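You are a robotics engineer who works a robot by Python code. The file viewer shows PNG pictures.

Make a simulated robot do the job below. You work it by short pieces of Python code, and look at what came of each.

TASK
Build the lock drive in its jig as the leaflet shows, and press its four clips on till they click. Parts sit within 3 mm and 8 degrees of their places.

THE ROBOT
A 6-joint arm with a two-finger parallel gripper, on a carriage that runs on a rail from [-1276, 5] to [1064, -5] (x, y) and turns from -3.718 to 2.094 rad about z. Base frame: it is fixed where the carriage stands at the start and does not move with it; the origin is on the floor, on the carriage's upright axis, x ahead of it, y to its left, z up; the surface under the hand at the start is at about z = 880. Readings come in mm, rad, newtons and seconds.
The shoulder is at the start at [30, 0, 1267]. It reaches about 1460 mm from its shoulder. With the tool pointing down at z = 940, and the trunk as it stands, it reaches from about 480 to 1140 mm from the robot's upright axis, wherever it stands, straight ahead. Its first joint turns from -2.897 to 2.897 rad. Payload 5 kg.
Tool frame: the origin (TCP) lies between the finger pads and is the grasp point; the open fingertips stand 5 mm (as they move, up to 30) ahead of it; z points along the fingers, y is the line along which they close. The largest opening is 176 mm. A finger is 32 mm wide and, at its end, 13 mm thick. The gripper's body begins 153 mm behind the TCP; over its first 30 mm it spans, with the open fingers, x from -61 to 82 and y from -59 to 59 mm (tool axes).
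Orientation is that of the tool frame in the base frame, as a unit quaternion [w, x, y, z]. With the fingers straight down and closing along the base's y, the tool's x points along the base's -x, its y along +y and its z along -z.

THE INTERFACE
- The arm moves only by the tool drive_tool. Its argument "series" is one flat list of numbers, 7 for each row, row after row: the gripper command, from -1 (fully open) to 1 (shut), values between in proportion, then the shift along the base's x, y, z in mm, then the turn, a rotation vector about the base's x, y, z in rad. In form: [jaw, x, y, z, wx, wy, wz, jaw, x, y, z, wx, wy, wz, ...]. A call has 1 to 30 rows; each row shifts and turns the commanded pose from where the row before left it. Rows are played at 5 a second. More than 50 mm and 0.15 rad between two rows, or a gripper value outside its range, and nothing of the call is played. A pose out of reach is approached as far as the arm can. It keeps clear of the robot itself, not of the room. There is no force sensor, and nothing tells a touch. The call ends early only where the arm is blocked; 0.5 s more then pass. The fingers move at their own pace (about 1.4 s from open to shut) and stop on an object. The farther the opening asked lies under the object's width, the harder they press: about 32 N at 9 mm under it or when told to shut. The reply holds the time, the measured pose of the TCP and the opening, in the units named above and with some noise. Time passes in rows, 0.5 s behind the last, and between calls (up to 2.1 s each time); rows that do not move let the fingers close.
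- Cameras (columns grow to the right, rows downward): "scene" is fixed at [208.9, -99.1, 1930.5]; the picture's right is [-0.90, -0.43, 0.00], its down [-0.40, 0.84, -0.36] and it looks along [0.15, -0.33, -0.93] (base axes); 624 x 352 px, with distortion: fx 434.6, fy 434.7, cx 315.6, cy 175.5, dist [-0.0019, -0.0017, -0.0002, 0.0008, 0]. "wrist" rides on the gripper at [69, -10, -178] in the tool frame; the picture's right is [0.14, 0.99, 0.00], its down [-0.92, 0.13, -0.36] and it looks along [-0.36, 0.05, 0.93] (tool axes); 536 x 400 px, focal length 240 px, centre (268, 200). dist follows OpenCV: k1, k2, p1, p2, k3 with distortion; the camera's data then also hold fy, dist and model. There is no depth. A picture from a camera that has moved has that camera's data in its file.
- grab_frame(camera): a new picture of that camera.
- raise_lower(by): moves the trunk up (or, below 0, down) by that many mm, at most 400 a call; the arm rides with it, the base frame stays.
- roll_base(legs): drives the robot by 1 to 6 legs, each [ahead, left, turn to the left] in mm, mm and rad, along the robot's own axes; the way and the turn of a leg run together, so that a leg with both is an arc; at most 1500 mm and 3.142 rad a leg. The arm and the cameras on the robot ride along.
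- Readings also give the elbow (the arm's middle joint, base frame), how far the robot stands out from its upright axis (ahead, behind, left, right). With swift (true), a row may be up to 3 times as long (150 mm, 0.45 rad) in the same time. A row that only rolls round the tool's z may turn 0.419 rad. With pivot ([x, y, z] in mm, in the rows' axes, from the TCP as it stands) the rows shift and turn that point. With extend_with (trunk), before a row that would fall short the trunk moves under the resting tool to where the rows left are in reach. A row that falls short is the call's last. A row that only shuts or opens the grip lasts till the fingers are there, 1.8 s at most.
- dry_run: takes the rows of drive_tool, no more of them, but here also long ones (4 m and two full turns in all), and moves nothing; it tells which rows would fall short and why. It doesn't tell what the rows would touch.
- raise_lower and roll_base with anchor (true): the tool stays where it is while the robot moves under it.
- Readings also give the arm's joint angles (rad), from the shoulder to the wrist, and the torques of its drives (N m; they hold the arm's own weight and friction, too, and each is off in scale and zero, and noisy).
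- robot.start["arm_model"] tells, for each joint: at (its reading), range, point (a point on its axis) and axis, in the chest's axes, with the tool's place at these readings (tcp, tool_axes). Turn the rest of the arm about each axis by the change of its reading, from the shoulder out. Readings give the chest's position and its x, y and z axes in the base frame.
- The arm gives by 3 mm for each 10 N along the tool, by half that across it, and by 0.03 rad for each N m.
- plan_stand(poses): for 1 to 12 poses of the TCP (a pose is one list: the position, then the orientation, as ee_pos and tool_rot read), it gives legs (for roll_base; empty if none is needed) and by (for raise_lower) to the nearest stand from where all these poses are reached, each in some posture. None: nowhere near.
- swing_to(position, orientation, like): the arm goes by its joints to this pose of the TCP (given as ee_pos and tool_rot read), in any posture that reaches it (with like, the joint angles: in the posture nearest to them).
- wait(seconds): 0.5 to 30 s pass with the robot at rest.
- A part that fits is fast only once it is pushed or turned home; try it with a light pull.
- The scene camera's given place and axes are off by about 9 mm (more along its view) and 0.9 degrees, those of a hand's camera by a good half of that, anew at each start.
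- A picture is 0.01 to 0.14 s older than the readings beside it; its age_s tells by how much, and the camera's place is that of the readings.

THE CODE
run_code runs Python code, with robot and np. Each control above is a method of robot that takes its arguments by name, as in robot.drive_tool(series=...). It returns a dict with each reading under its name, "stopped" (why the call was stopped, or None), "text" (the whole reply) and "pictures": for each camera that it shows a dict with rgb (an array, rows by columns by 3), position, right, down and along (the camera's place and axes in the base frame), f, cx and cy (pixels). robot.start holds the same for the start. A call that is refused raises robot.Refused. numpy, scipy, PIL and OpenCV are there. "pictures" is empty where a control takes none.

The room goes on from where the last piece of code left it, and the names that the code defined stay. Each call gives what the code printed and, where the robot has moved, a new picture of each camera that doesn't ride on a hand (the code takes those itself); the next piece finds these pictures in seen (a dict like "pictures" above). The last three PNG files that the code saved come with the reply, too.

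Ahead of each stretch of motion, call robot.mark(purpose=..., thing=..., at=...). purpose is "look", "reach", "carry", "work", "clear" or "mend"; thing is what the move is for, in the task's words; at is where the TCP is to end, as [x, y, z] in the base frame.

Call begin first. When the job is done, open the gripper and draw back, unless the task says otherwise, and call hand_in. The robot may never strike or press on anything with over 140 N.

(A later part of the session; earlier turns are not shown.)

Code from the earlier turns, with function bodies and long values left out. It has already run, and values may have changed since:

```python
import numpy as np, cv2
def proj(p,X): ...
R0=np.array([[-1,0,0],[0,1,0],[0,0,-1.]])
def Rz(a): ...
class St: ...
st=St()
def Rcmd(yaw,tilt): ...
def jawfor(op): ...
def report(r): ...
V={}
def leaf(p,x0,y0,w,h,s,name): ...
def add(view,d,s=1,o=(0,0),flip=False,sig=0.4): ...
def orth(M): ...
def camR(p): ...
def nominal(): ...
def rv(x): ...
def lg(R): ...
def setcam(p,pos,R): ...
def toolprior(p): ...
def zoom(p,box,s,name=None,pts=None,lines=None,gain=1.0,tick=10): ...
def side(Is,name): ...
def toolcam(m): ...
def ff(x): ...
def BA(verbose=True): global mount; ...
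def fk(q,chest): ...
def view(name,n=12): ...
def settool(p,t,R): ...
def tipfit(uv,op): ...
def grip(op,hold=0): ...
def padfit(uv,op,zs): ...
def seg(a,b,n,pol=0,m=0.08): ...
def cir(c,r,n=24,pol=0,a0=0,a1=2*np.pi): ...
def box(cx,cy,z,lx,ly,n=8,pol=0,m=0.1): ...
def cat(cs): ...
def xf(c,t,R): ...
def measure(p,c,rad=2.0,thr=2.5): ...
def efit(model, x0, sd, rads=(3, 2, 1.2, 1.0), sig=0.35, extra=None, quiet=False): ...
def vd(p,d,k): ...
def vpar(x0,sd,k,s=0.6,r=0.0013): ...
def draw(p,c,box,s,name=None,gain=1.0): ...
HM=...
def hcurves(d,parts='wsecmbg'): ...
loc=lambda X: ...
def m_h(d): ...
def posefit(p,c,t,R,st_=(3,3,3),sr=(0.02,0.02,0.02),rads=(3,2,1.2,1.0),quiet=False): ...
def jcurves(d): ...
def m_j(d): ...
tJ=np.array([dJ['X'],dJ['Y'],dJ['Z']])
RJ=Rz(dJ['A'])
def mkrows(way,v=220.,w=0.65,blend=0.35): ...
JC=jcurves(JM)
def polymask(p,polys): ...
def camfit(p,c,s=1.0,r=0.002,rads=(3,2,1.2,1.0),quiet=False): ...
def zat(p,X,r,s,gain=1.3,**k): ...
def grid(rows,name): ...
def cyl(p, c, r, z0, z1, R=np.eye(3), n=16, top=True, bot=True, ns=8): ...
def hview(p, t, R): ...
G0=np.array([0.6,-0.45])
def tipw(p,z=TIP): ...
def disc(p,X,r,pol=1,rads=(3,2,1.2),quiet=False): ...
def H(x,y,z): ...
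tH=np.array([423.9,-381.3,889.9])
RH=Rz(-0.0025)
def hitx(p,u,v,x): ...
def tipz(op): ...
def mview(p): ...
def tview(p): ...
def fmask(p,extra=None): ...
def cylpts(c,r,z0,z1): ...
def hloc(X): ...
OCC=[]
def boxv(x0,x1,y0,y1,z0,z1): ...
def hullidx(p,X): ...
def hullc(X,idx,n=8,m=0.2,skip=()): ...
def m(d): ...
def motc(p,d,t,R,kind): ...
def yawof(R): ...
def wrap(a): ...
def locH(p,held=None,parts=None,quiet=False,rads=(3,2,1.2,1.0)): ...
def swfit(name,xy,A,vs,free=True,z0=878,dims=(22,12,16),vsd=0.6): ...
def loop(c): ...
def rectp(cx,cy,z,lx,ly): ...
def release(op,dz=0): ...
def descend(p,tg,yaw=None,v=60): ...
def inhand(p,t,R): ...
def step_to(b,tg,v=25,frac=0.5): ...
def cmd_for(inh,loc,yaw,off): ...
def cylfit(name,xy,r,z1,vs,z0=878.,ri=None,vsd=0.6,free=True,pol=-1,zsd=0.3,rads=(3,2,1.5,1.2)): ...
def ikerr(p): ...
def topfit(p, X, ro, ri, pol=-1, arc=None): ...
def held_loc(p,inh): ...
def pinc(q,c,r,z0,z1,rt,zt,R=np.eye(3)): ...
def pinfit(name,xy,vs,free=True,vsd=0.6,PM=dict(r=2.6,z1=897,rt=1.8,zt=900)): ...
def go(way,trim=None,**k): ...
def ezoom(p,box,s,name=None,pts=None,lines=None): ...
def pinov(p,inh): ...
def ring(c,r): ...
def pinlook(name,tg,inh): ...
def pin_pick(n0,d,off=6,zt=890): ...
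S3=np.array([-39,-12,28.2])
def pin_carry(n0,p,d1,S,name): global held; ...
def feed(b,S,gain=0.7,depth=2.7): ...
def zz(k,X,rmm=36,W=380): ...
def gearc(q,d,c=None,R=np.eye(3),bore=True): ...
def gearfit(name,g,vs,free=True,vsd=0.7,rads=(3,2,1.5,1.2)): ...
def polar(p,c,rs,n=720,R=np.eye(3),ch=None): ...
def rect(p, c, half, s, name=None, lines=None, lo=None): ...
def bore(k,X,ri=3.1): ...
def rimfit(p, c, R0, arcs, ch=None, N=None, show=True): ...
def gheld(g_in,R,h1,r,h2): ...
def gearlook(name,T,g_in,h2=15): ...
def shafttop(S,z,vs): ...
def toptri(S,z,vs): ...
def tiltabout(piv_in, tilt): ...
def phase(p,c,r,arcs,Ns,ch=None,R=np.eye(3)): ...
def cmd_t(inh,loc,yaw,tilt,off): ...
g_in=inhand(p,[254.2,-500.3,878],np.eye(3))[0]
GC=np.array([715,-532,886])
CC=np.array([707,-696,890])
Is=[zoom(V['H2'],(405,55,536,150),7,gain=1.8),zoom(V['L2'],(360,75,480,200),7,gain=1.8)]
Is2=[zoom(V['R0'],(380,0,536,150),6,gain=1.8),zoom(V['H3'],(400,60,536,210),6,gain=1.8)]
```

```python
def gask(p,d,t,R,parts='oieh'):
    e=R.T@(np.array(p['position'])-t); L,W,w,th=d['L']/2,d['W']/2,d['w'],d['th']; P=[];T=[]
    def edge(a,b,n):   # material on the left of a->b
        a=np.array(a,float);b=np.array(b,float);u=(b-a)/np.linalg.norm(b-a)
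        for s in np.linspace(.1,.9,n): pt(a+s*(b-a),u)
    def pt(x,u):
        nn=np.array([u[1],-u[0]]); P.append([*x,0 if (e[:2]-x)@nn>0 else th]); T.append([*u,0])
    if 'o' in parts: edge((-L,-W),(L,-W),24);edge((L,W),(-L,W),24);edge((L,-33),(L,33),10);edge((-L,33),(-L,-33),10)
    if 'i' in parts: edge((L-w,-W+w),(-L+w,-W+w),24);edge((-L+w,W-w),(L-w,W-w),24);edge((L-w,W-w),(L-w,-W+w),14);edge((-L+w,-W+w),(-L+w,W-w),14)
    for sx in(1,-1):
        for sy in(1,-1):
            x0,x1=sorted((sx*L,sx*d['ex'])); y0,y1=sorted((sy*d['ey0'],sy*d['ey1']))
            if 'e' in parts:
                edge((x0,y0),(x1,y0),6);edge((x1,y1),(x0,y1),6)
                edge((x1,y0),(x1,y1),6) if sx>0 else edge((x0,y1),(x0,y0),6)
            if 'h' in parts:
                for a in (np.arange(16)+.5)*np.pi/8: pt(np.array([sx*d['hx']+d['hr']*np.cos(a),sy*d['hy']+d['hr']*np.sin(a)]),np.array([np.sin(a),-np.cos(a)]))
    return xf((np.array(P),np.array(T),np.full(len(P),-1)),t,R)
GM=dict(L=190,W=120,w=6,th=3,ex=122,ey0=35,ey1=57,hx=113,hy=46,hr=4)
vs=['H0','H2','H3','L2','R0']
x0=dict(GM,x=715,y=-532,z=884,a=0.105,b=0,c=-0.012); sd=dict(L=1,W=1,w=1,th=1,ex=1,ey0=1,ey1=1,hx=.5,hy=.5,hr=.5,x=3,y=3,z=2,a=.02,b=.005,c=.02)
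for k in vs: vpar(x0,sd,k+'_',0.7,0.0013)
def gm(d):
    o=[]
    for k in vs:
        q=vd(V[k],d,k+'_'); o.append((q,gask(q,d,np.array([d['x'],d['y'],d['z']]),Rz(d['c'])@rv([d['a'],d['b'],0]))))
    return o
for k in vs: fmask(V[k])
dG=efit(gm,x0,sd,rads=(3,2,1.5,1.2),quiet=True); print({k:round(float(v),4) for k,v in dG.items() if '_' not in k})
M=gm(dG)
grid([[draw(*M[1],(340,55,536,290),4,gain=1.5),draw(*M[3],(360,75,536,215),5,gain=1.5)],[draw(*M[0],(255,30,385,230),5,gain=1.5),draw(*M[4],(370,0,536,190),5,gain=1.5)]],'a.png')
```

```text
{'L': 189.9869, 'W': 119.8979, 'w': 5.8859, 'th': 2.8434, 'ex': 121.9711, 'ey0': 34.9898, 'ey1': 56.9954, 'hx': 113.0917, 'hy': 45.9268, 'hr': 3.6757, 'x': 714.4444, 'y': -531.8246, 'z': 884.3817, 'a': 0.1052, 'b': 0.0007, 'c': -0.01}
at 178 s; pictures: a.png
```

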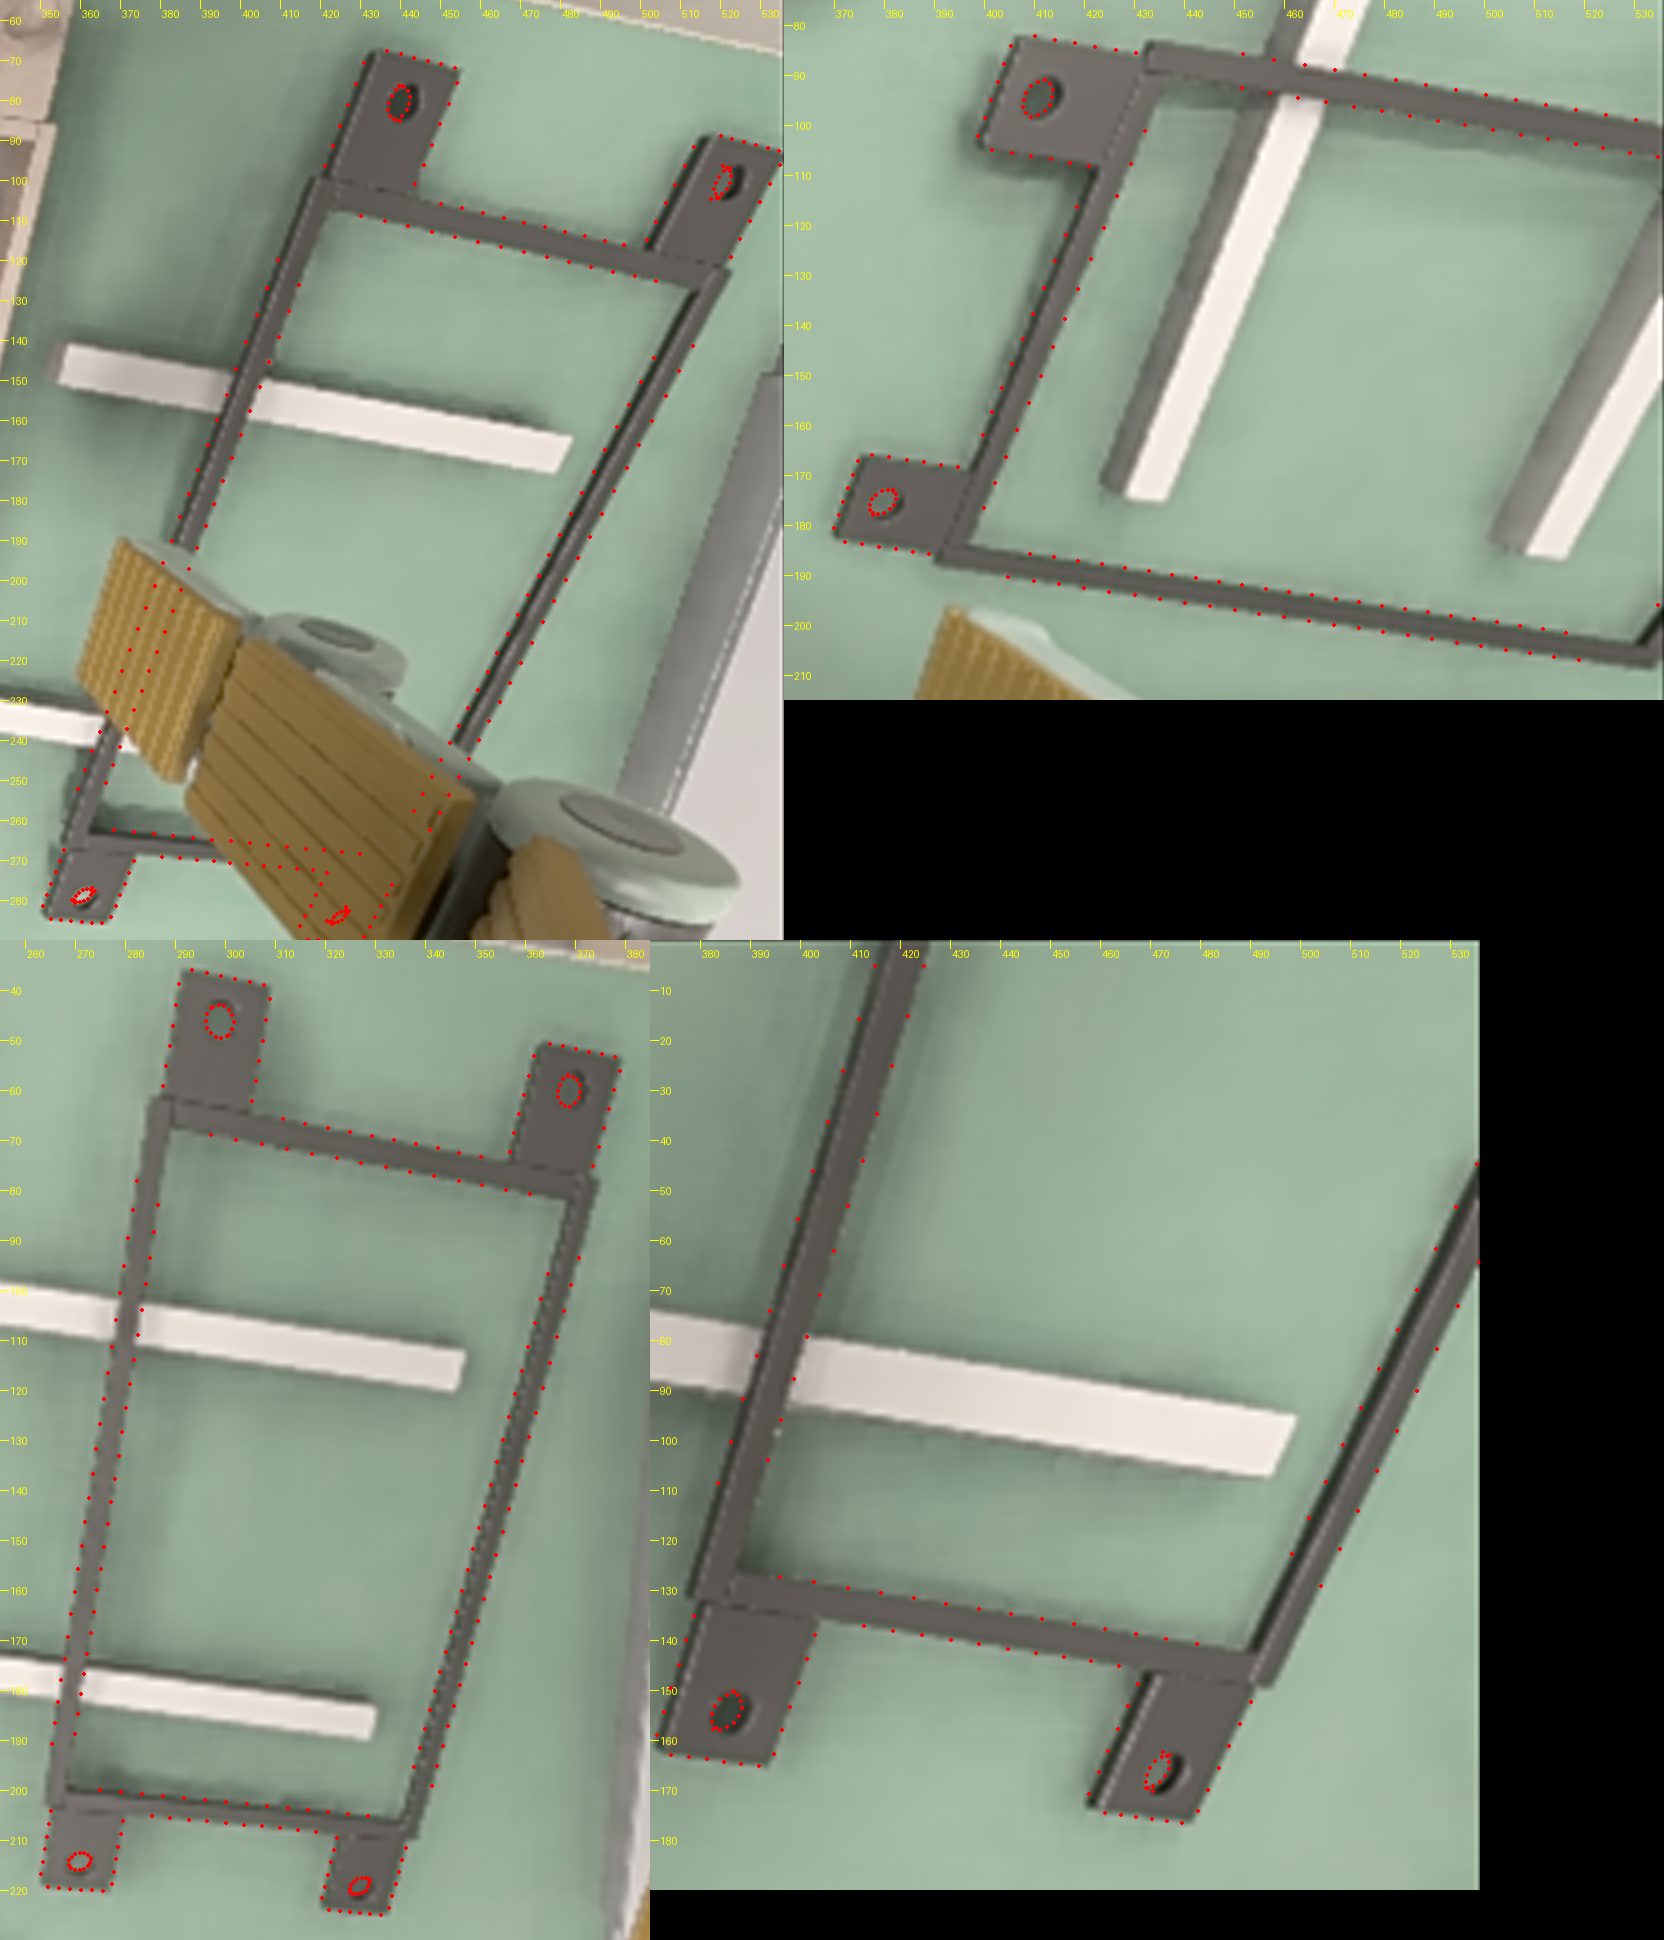

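```python
GM=dict(L=190,W=120,w=6,th=3,ex=122,ey0=35,ey1=57,hx=113,hy=46,hr=3.8)
tG=np.array([714.44,-531.82,884.35]); RG=Rz(-0.01)@rv([0.105,0,0])
def dry(way,**k):
    rows,G=mkrows(way,**k); r=robot.dry_run(series=[float(x) for row in rows[:30] for x in row]); print(len(rows),r['text'][:400])
tl=np.array([0.07,0,0])
way=[([st.p[0],st.p[1],992],None,26,dict(v=130)),([470,-430,992],None,130,dict(v=240)),([680,-520,975],-np.pi-0.01,130,dict(tilt=tl,v=240)),([714,-533,950],None,130),([714,-533,920],None,130,dict(v=100))]
dry(way)
```

```text
13 every row is in reach
at 178 s; pictures: scene
```

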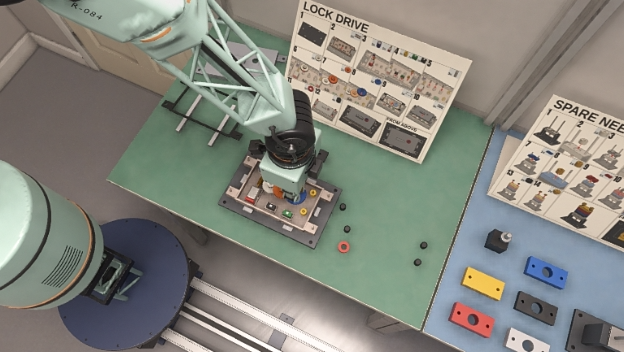

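```python
robot.mark(purpose='clear',thing='blue gear',at=[386,-393,992])
release(26,0.8)
OCC.append(cylpts(H(-39,-12,0),27.5,918,925)); OCC.append(cylpts(H(-39,-12,0),7.5,924,952))
robot.mark(purpose='reach',thing='gasket',at=[714,-533,903])
way[0]=([st.p[0],st.p[1],992],None,26,dict(v=130))
go(way)
p=view('K0',24); fmask(p)
def gfit(p,t,R,st_=(2,2,1),sr=(0.004,0.004,0.01),parts='oieh',rads=(3,2,1.2,1.0)):
    return posefit(p,gask(p,GM,np.zeros(3),np.eye(3),parts) if False else xf(gask(p,GM,t,R,parts),-R.T@t,R.T),t,R,st_,sr,rads)
t1,R1=gfit(p,tG,RG); print(t1.round(2),lg(R1).round(4))
draw(p,gask(p,GM,t1,R1),(0,0,536,400),3,'a.png',gain=1.3)
```

```text
t 179.0 pos [383.6, -393.2, 960.4] err [-2.6 -0.7 -0.4] rot err [-0.002 -0.     0.004] open 26.8 stopped None
t 182.1 pos [711.5, -534.0, 919.1] err [-2.5 -1.  -0.9] rot err [ 0.      0.0017 -0.002 ] open 130.0 stopped None
K0 mean err [-2.2 -1.3 -0.2] [-0.0003  0.0015 -0.0022] torq [2.45, -84.38, 1.06, -10.6, 0.96, 0.83, 0.81]
n 247 / 280 mad 0.142 x=-0.54(0.05) y=-0.45(0.04) z=-0.04(0.08) a=0.0017(0.0017) b=-0.0015(0.0011) c=0.0000(0.0004)
[ 713.9  -532.27  884.31] [ 0.1067 -0.0021 -0.0099]
at 182 s; pictures: scene, a.png
```

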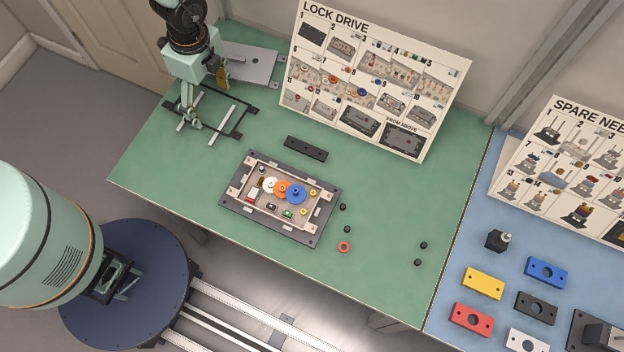

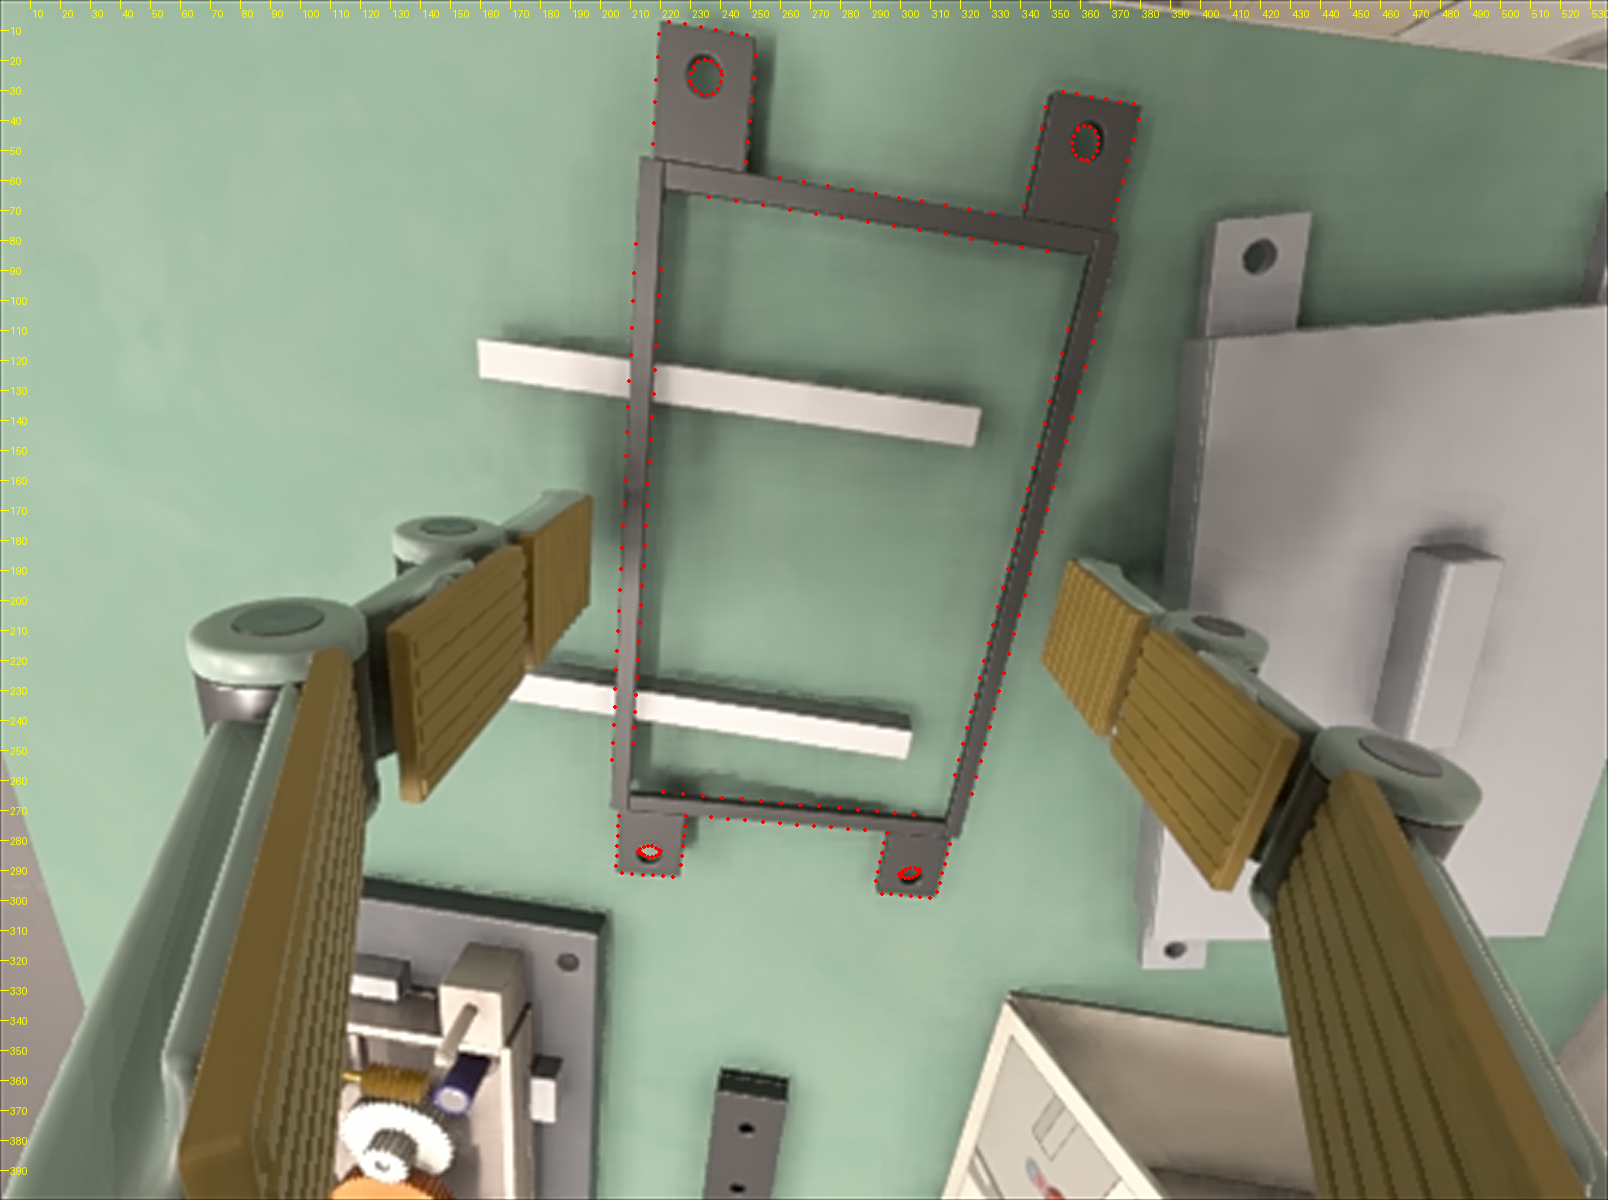

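```python
t,R=p['T']; print(t,p['open'],tipz(p['open']))
def tipl(p,s,z,h):
    t,R=p['T']; return np.array([[G0[0]+x,G0[1]+s*y,zz] for x,y,zz in[(-16,h,z-41),(-16,h,z),(16,h,z),(16,h,z-41)]])@R.T+t
def tipb(p,s,z,h):
    t,R=p['T']; return np.array([[G0[0]+x,G0[1]+s*y,zz] for x,y,zz in[(16,h,z),(16,h+13,z),(16,h+13,z-30)]])@R.T+t
z=tipz(130)
side([zoom(p,(165,155,210,230),11,lines=[tipl(p,-1,z,65),(tipb(p,-1,z,65),(0,255,255))],tick=5),zoom(p,(338,178,390,253),11,lines=[tipl(p,1,z,65),(tipb(p,1,z,65),(0,255,255))],tick=5)],'a.png')
```

```text
[ 711.8289272  -534.27035074  919.83188819] 130.0 18.67057666784312
at 182 s; pictures: a.png
```

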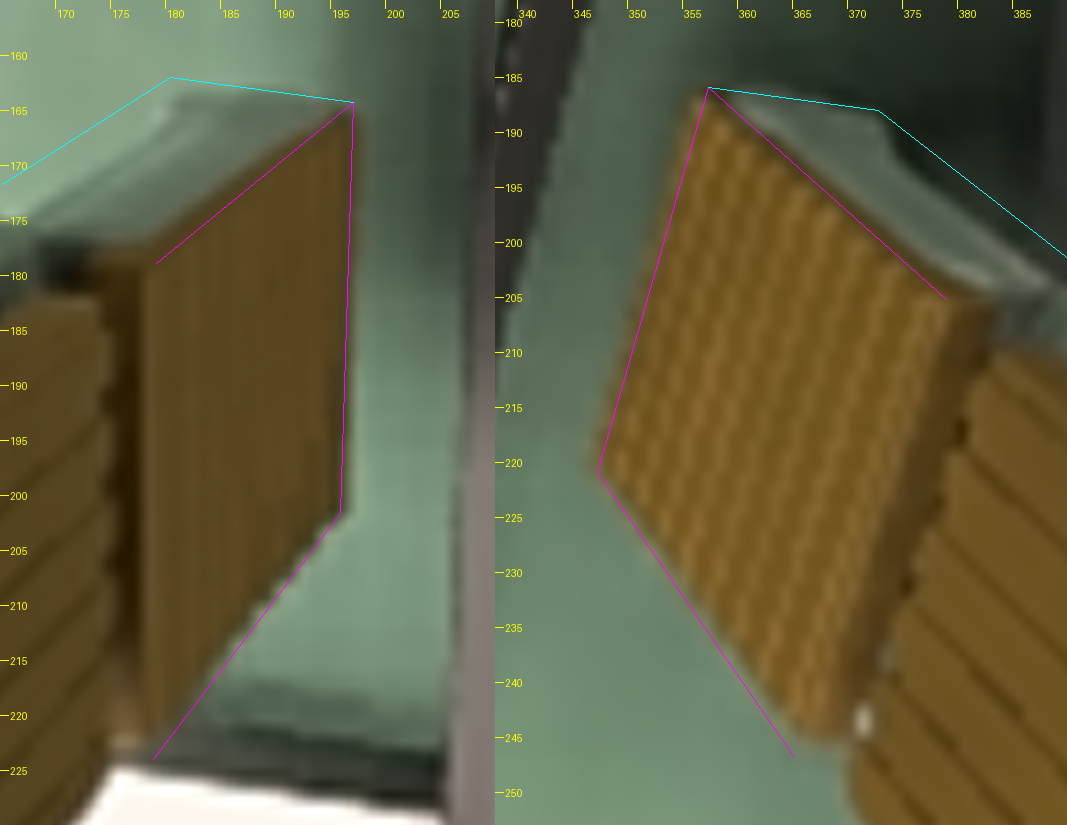

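```python
go([(st.p+[1.2,0.1,-7],st.yaw+0.002,None),(st.p+[1.2,0.1,-16.1],None,None)],v=45,blend=0.3)
p=view('K1',24); fmask(p)
t1,R1=gfit(p,tG,RG,sr=(0.0015,0.0015,0.01)); t,R=p['T']; print(t1.round(2),lg(R1).round(4)); print('TCP rel. gasket',(t-t1+tG).round(2))
draw(p,gask(p,GM,t1,R1),(130,0,430,320),3,'a.png',gain=1.3)
```

```text
t 183.2 pos [713.1, -534.3, 903.9] err [-2.1 -1.4  0. ] rot err [-0.0059  0.0038 -0.0019] open 130.5 stopped None
K1 mean err [-1.5 -0.8  0.2] [-0.0058  0.0027 -0.0021] torq [2.06, -84.72, 1.03, -8.61, 1.11, 0.52, 0.61]
n 241 / 280 mad 0.147 x=-0.48(0.04) y=0.21(0.03) z=-0.50(0.07) a=0.0009(0.0012) b=0.0003(0.0008) c=0.0016(0.0004)
[ 713.96 -531.61  883.85] [ 0.1059 -0.0001 -0.0084]
TCP rel. gasket [ 714.14 -533.9   904.58]
at 183 s; pictures: scene, a.png
```

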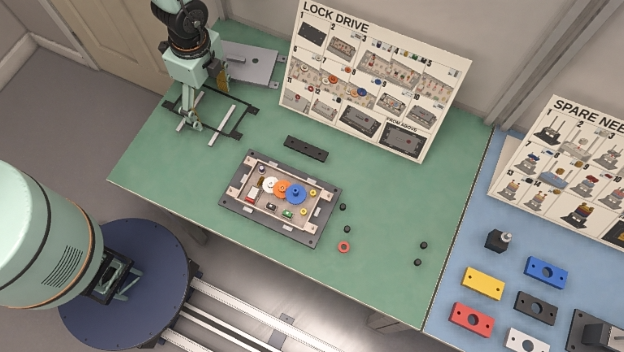

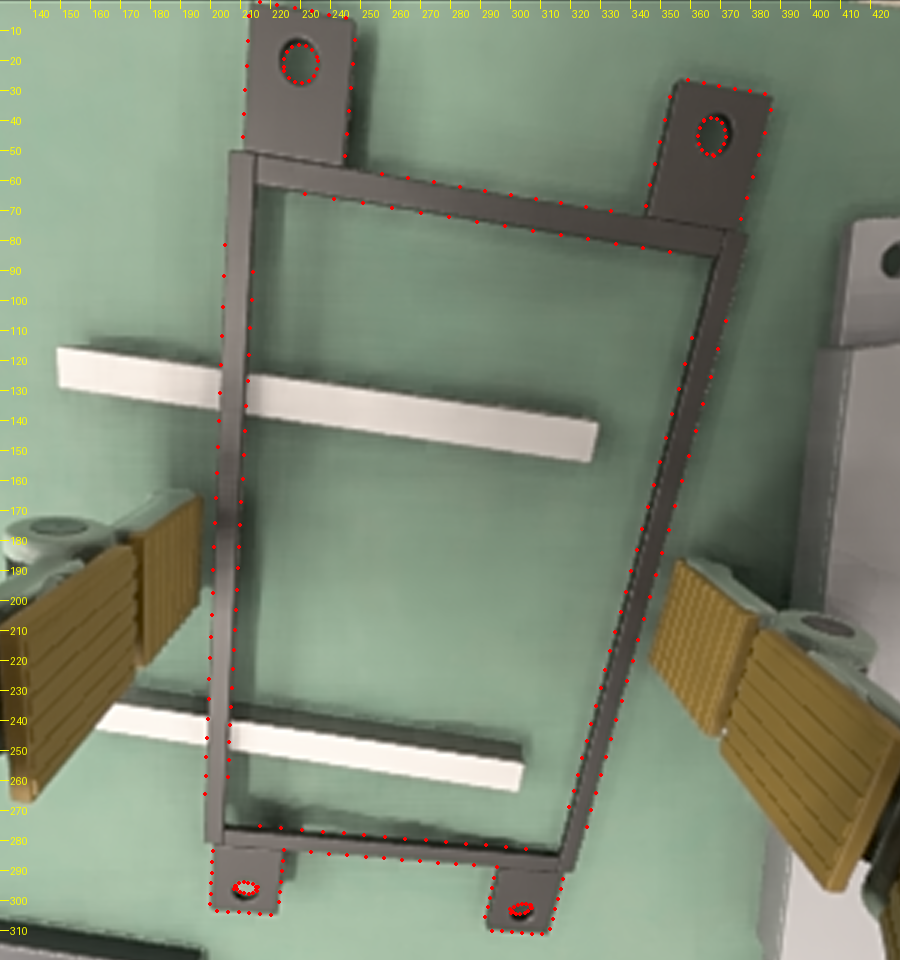

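```python
j=jawfor(112)
r=robot.drive_tool(series=[st.jaw,0,0,-1.1,0,0,0, j,0,0,0,0,0,0]); st.p=st.p+[0,0,-1.1]; st.jaw=j; report(r)
p=view('K2',24); fmask(p)
t1,R1=gfit(p,tG,RG,sr=(0.01,0.003,0.01)); t,R=p['T']; print(t1.round(2),lg(R1).round(4)); print('TCP rel. gasket',(t-t1+tG).round(2))
k_in=inhand(p,t1,R1); print(k_in[0],lg(R0@k_in[1]))
draw(p,gask(p,GM,t1,R1),(130,0,430,320),3,'a.png',gain=1.3)
```

```text
t 184.3 pos [712.9, -534.8, 907.2] err [-2.3 -1.9  4.4] rot err [-0.018   0.0038  0.0001] open 119.9 stopped None
K2 mean err [-1.7 -2.2  4. ] [-0.0176  0.0043 -0.0011] torq [2.13, -73.78, 0.36, -4.57, 0.85, 1.53, 0.78]
n 230 / 280 mad 0.132 x=-0.48(0.05) y=-1.64(0.04) z=0.67(0.07) a=0.0035(0.0018) b=-0.0010(0.0009) c=0.0025(0.0004)
[ 713.96 -533.46  885.02] [ 0.1085 -0.0014 -0.0074]
TCP rel. gasket [ 713.95 -533.49  906.17]
[ 0.58118233 -0.53341044 21.87509285] [-0.00875382 -0.08821758 -3.13819513]
at 184 s; pictures: scene, a.png
```

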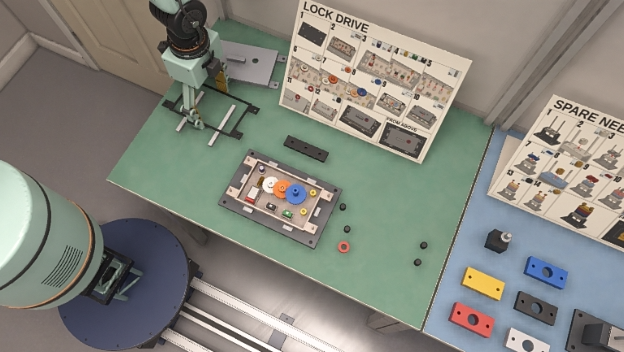

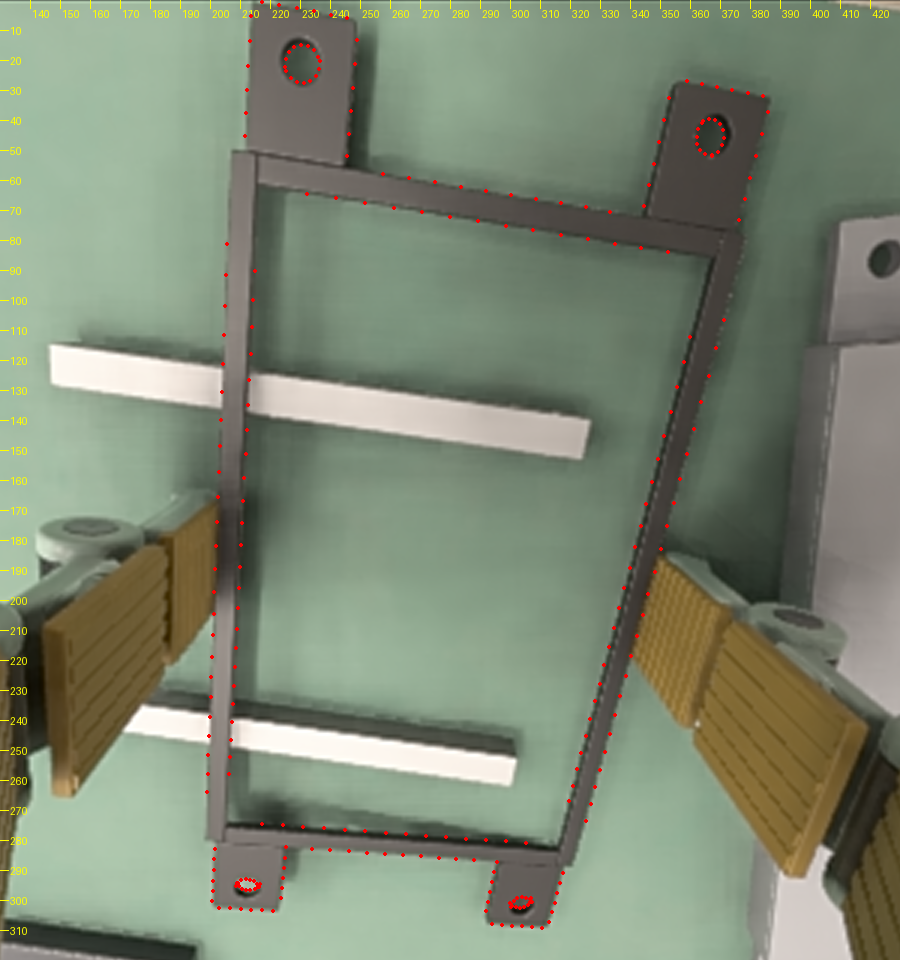

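```python
kp,kR=k_in
Rg0=Rcmd(-np.pi,[0,0,0])@kR; print('gasket at level tool',lg(Rg0))
yw=-np.pi+(-0.0025-lg(Rg0)[2]); tl=np.array([0,-lg(Rg0)[1]*0.5,0])
tg=cmd_t(kp,np.array([0,0,45.5]),yw,tl,[-1.5,-0.7,-0.6]); print(tg,yw,tl)
robot.mark(purpose='carry',thing='gasket',at=[float(x) for x in tg])
go([(st.p+[0,0,30],None,None,dict(v=70)),([690,-520,992],None,None,dict(v=170,tilt=np.array([0.035,0,0]))),([tg[0]+6,tg[1]-3,995],yw,None,dict(tilt=tl,v=200)),(tg+[0,0,14],None,None,dict(v=100)),(tg,None,None,dict(v=45))])
p=view('K3',24); t,R=p['T']
fmask(p); tk,Rk=gfit(p,t+R@kp,R@kR,st_=(1,1,1),sr=(0.01,0.01,0.005)); k_in2=inhand(p,tk,Rk); print(k_in2[0],lg(Rk))
draw(p,gask(p,GM,tk,Rk),(130,0,430,320),4,'a.png',gain=1.3)
```

```text
gasket at level tool [ 0.05620689 -0.0055774   0.00214591]
[ 424.87735104 -381.13070457  957.87663543] -3.1462385629920213 [0.        0.0027887 0.       ]
t 187.7 pos [423.5, -382.4, 957.2] err [-1.4 -1.3 -0.7] rot err [-0.002   0.0032  0.0026] open 119.9 stopped None
K3 mean err [-0.6 -0.7 -0.6] [-0.0007  0.0023  0.0021] torq [1.2, -88.5, 0.58, -14.93, 0.9, 0.52, 0.65]
n 251 / 280 mad 0.125 x=-0.04(0.04) y=0.06(0.04) z=0.04(0.07) a=0.0001(0.0018) b=-0.0007(0.0009) c=0.0001(0.0003)
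[ 0.54366642 -0.59044134 21.83308792] [ 0.05562661 -0.00125772 -0.00044292]
at 188 s; pictures: scene, a.png
```

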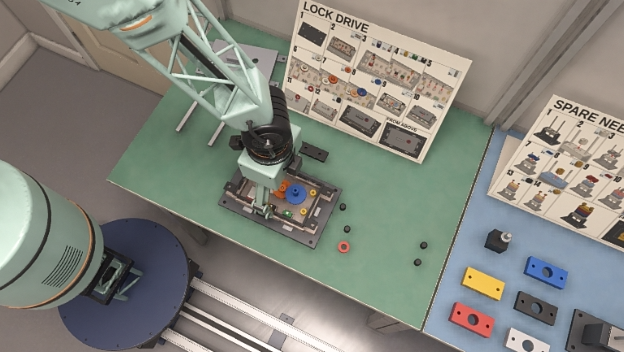

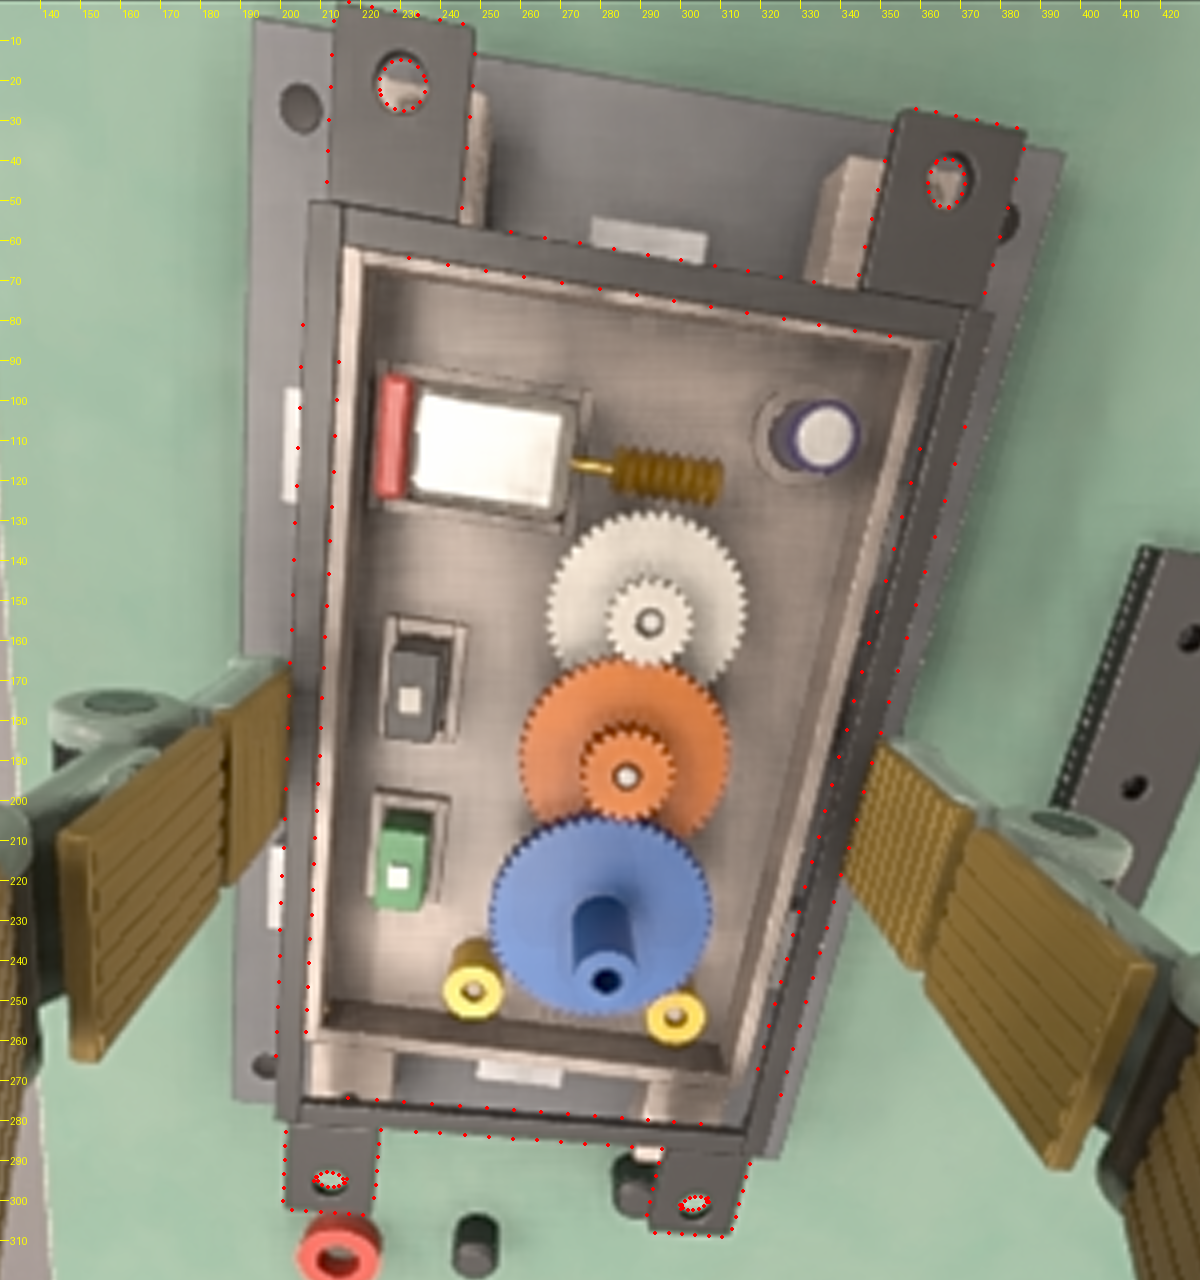

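```python
def bx3(x0,x1,y0,y1,z0,z1): return np.array([(x,y,z) for x in(x0,x1) for y in(y0,y1) for z in(z0,z1)],float)
GP=[bx3(-95,95,54,60,0,3),bx3(-95,95,-60,-54,0,3),bx3(89,95,-60,60,0,3),bx3(-95,-89,-60,60,0,3)]+[bx3(sx*95,sx*122,sy*35,sy*57,0,3) for sx in(1,-1) for sy in(1,-1)]
POSTS=np.array([(113,46),(113,-46),(-113,46),(-113,-46)],float)
def locHJ(p,pieces,parts='wecmbg',jig=True,hous=True,dil=0):
    fmask(p,list(OCC)+pieces); cs=[]
    if hous: cs.append(xf(hcurves(HM,parts),tH,RH))
    if jig:
        c=xf(JC,tJ,RJ); q=dict(p); fmask(q,[cylpts(H(0,0,0),1,890,891)]+[bx3(-95,95,-60,60,0,19)@RH.T+tH]+[bx3(sx*95,sx*122,sy*35,sy*57,0,19)@RH.T+tH for sx in(1,-1) for sy in(1,-1)])
        uv=np.clip(proj(p,c[0]),0,[535,399]).astype(int); ok=~q['mask'][uv[:,1],uv[:,0]]; cs.append(tuple(a[ok] for a in c))
    c=cat(cs); camfit(p,c,1.5,0.0013); t,R=p['T']; print('  tool-cmd',(t-p['cmd'][0]).round(2),lg(R@Rcmd(*p['cmd'][1:]).T).round(4)); return c
def holes(p,inh):
    t,R=p['T']; tk=t+R@inh[0]; Rk=R@inh[1]
    for q in POSTS: h=hloc(tk+Rk@np.r_[q,0]); print('  hole',q,'off',(h[:2]-q).round(2),'z',h[2].round(2))
    print('  centre',hloc(tk).round(2),'rot',lg(RH.T@Rk).round(4)); return hloc(tk),lg(RH.T@Rk)
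k_in=k_in2; T0=(p['T'][0].copy(),p['T'][1].copy())
pcs=lambda p,inh,P:[(X@inh[1].T+inh[0])@p['T'][1].T+p['T'][0] for X in P]
for kw in (dict(jig=False),dict(hous=False),{}):
    settool(p,*T0); c=locHJ(p,pcs(p,k_in,GP),**kw); kc,kr=holes(p,k_in)
m,n,ok=measure(p,c,1.2); zoom(p,(160,0,420,320),4,'a.png',pts=m[ok],gain=1.3,lines=[ring(H(*q,39),3) for q in POSTS])
```

```text
n 136 / 392 mad 0.113 x=-0.17(0.11) y=-0.75(0.09) z=0.12(0.12) a=-0.0001(0.0012) b=-0.0000(0.0011) c=0.0004(0.0006)
  tool-cmd [-0.8  -1.44 -0.52] [-0.0008  0.0023  0.0025]
  hole [113.  46.] off [ 0.5  -0.49] z 48.32
  hole [113. -46.] off [ 0.73 -0.35] z 43.21
  hole [-113.   46.] off [ 0.5  -1.03] z 48.02
  hole [-113.  -46.] off [ 0.73 -0.89] z 42.92
  centre [ 0.61 -0.69 45.62] rot [ 0.0555 -0.0012  0.0024]
n 83 / 148 mad 0.235 x=-0.08(0.14) y=-1.10(0.15) z=0.32(0.18) a=-0.0002(0.0012) b=-0.0010(0.0011) c=0.0007(0.0006)
  tool-cmd [-0.71 -1.79 -0.32] [-0.0009  0.0013  0.0027]
  hole [113.  46.] off [ 0.6  -0.82] z 48.62
  hole [113. -46.] off [ 0.86 -0.67] z 43.52
  hole [-113.   46.] off [ 0.6  -1.42] z 48.12
  hole [-113.  -46.] off [ 0.86 -1.28] z 43.02
  centre [ 0.73 -1.05 45.82] rot [ 0.0554 -0.0021  0.0027]
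n 226 / 540 mad 0.158 x=-0.13(0.10) y=-0.70(0.08) z=0.31(0.08) a=-0.0008(0.0011) b=-0.0007(0.0009) c=0.0006(0.0005)
  tool-cmd [-0.76 -1.4  -0.33] [-0.0015  0.0016  0.0026]
  hole [113.  46.] off [ 0.55 -0.45] z 48.55
  hole [113. -46.] off [ 0.8  -0.31] z 43.51
  hole [-113.   46.] off [ 0.55 -1.03] z 48.1
  hole [-113.  -46.] off [ 0.8  -0.89] z 43.06
  centre [ 0.67 -0.67 45.81] rot [ 0.0548 -0.0019  0.0026]
at 188 s; pictures: a.png
```

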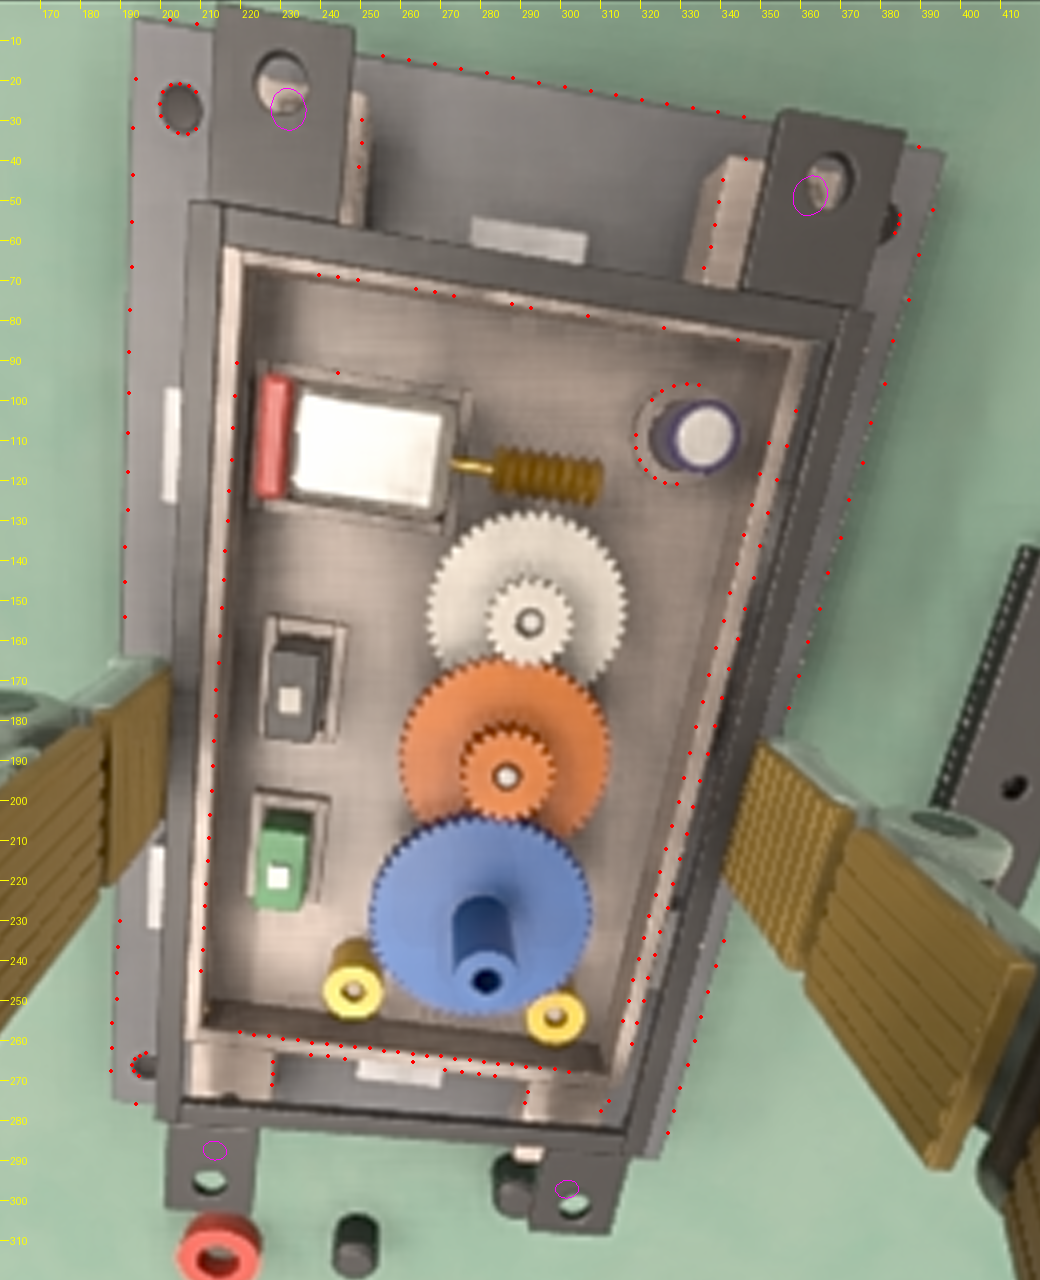

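```python
go([(st.p+[-0.4,0.4,-2],st.yaw-0.002,None),(st.p+[-0.4,0.4,-6.2],None,None)],v=12,blend=0.2)
def klook(name,inh,P=GP,fit=True):
    p=view(name,24); t,R=p['T']; fmask(p)
    if fit:
        tk,Rk=gfit(p,t+R@inh[0],R@inh[1],st_=(1,1,1),sr=(0.01,0.01,0.005),parts='ieh'); i2=inhand(p,tk,Rk); print('  slip',(i2[0]-inh[0]).round(2),lg(i2[1]@inh[1].T).round(4))
    else: i2=inh
    c=locHJ(p,pcs(p,i2,P)); kc,kr=holes(p,i2)
    Is=[zat(p,H(*q,36),16,12,lines=[ring(H(*q,39),3)]) for q in POSTS]
    return p,kc,kr,Is
p,kc,kr,Is=klook('K4',k_in); side(Is,'a.png')
```

```text
t 188.8 pos [423.9, -381.3, 951.0] err [-0.6 -0.6 -0.7] rot err [-0.002   0.0032  0.0046] open 119.9 stopped None
K4 mean err [-0.9 -1.  -0.3] [-0.0019  0.0023  0.0042] torq [1.43, -88.07, 2.17, -14.8, 1.11, 0.57, 0.55]
n 197 / 212 mad 0.142 x=0.08(0.06) y=-0.02(0.04) z=0.12(0.08) a=-0.0008(0.0019) b=0.0000(0.0010) c=0.0001(0.0003)
  slip [ 0.08  0.02 -0.12] [-0.0008 -0.     -0.0001]
n 188 / 540 mad 0.163 x=0.10(0.11) y=0.14(0.08) z=-0.17(0.08) a=-0.0002(0.0010) b=-0.0005(0.0010) c=0.0000(0.0005)
  tool-cmd [-0.83 -0.83 -0.45] [-0.0021  0.0018  0.0042]
  hole [113.  46.] off [0.16 0.47] z 42.26
  hole [113. -46.] off [0.39 0.6 ] z 37.35
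  hole [-113.   46.] off [ 0.16 -0.06] z 41.86
  hole [-113.  -46.] off [0.39 0.07] z 36.96
  centre [ 0.28  0.27 39.61] rot [ 0.0533 -0.0017  0.0024]
at 189 s; pictures: scene, a.png
```

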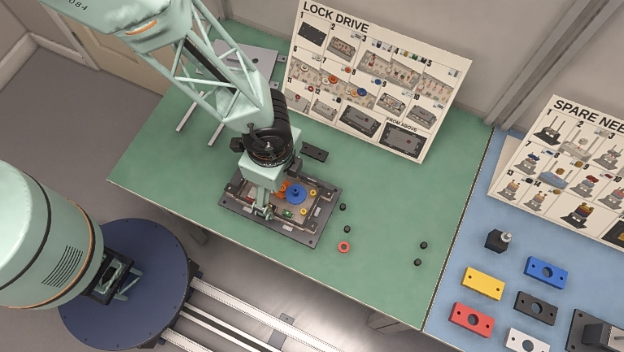

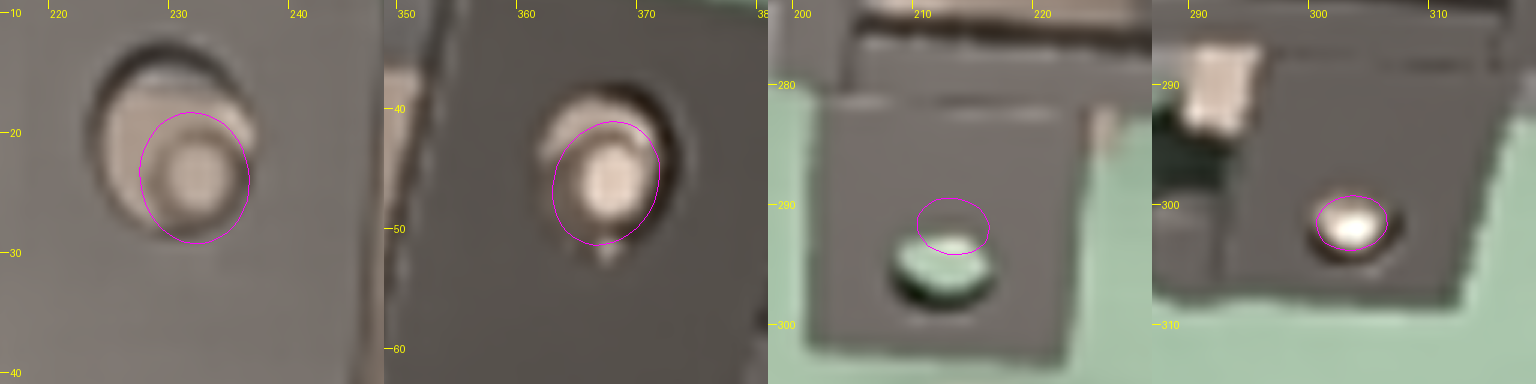

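```python
go([(st.p+[-0.2,-0.3,-7],st.yaw-0.001,None)],v=14,blend=0.2)
p,kc,kr,Is=klook('K5',k_in); side(Is,'a.png')
```

```text
t 190.0 pos [423.4, -381.9, 943.5] err [-0.9 -0.9 -1.2] rot err [-0.002   0.0032  0.0056] open 119.9 stopped None
K5 mean err [-0.9 -0.5 -1. ] [-0.0009  0.0032  0.0053] torq [1.12, -88.76, 2.09, -14.46, 0.78, 0.7, 0.88]
n 185 / 212 mad 0.141 x=0.10(0.05) y=-0.02(0.04) z=0.04(0.08) a=-0.0008(0.0021) b=0.0011(0.0010) c=-0.0002(0.0004)
  slip [ 0.1   0.02 -0.05] [-0.0008 -0.0011  0.0002]
n 163 / 539 mad 0.203 x=0.30(0.09) y=-0.65(0.11) z=-0.17(0.08) a=-0.0007(0.0011) b=-0.0012(0.0009) c=0.0004(0.0005)
  tool-cmd [-0.59 -1.15 -1.19] [-0.0016  0.002   0.0056]
  hole [113.  46.] off [ 0.22 -0.16] z 34.31
  hole [113. -46.] off [ 0.43 -0.03] z 29.37
  hole [-113.   46.] off [ 0.22 -0.68] z 34.21
  hole [-113.  -46.] off [ 0.43 -0.55] z 29.27
  centre [ 0.33 -0.35 31.79] rot [ 0.0538 -0.0004  0.0023]
at 190 s; pictures: scene, a.png
```

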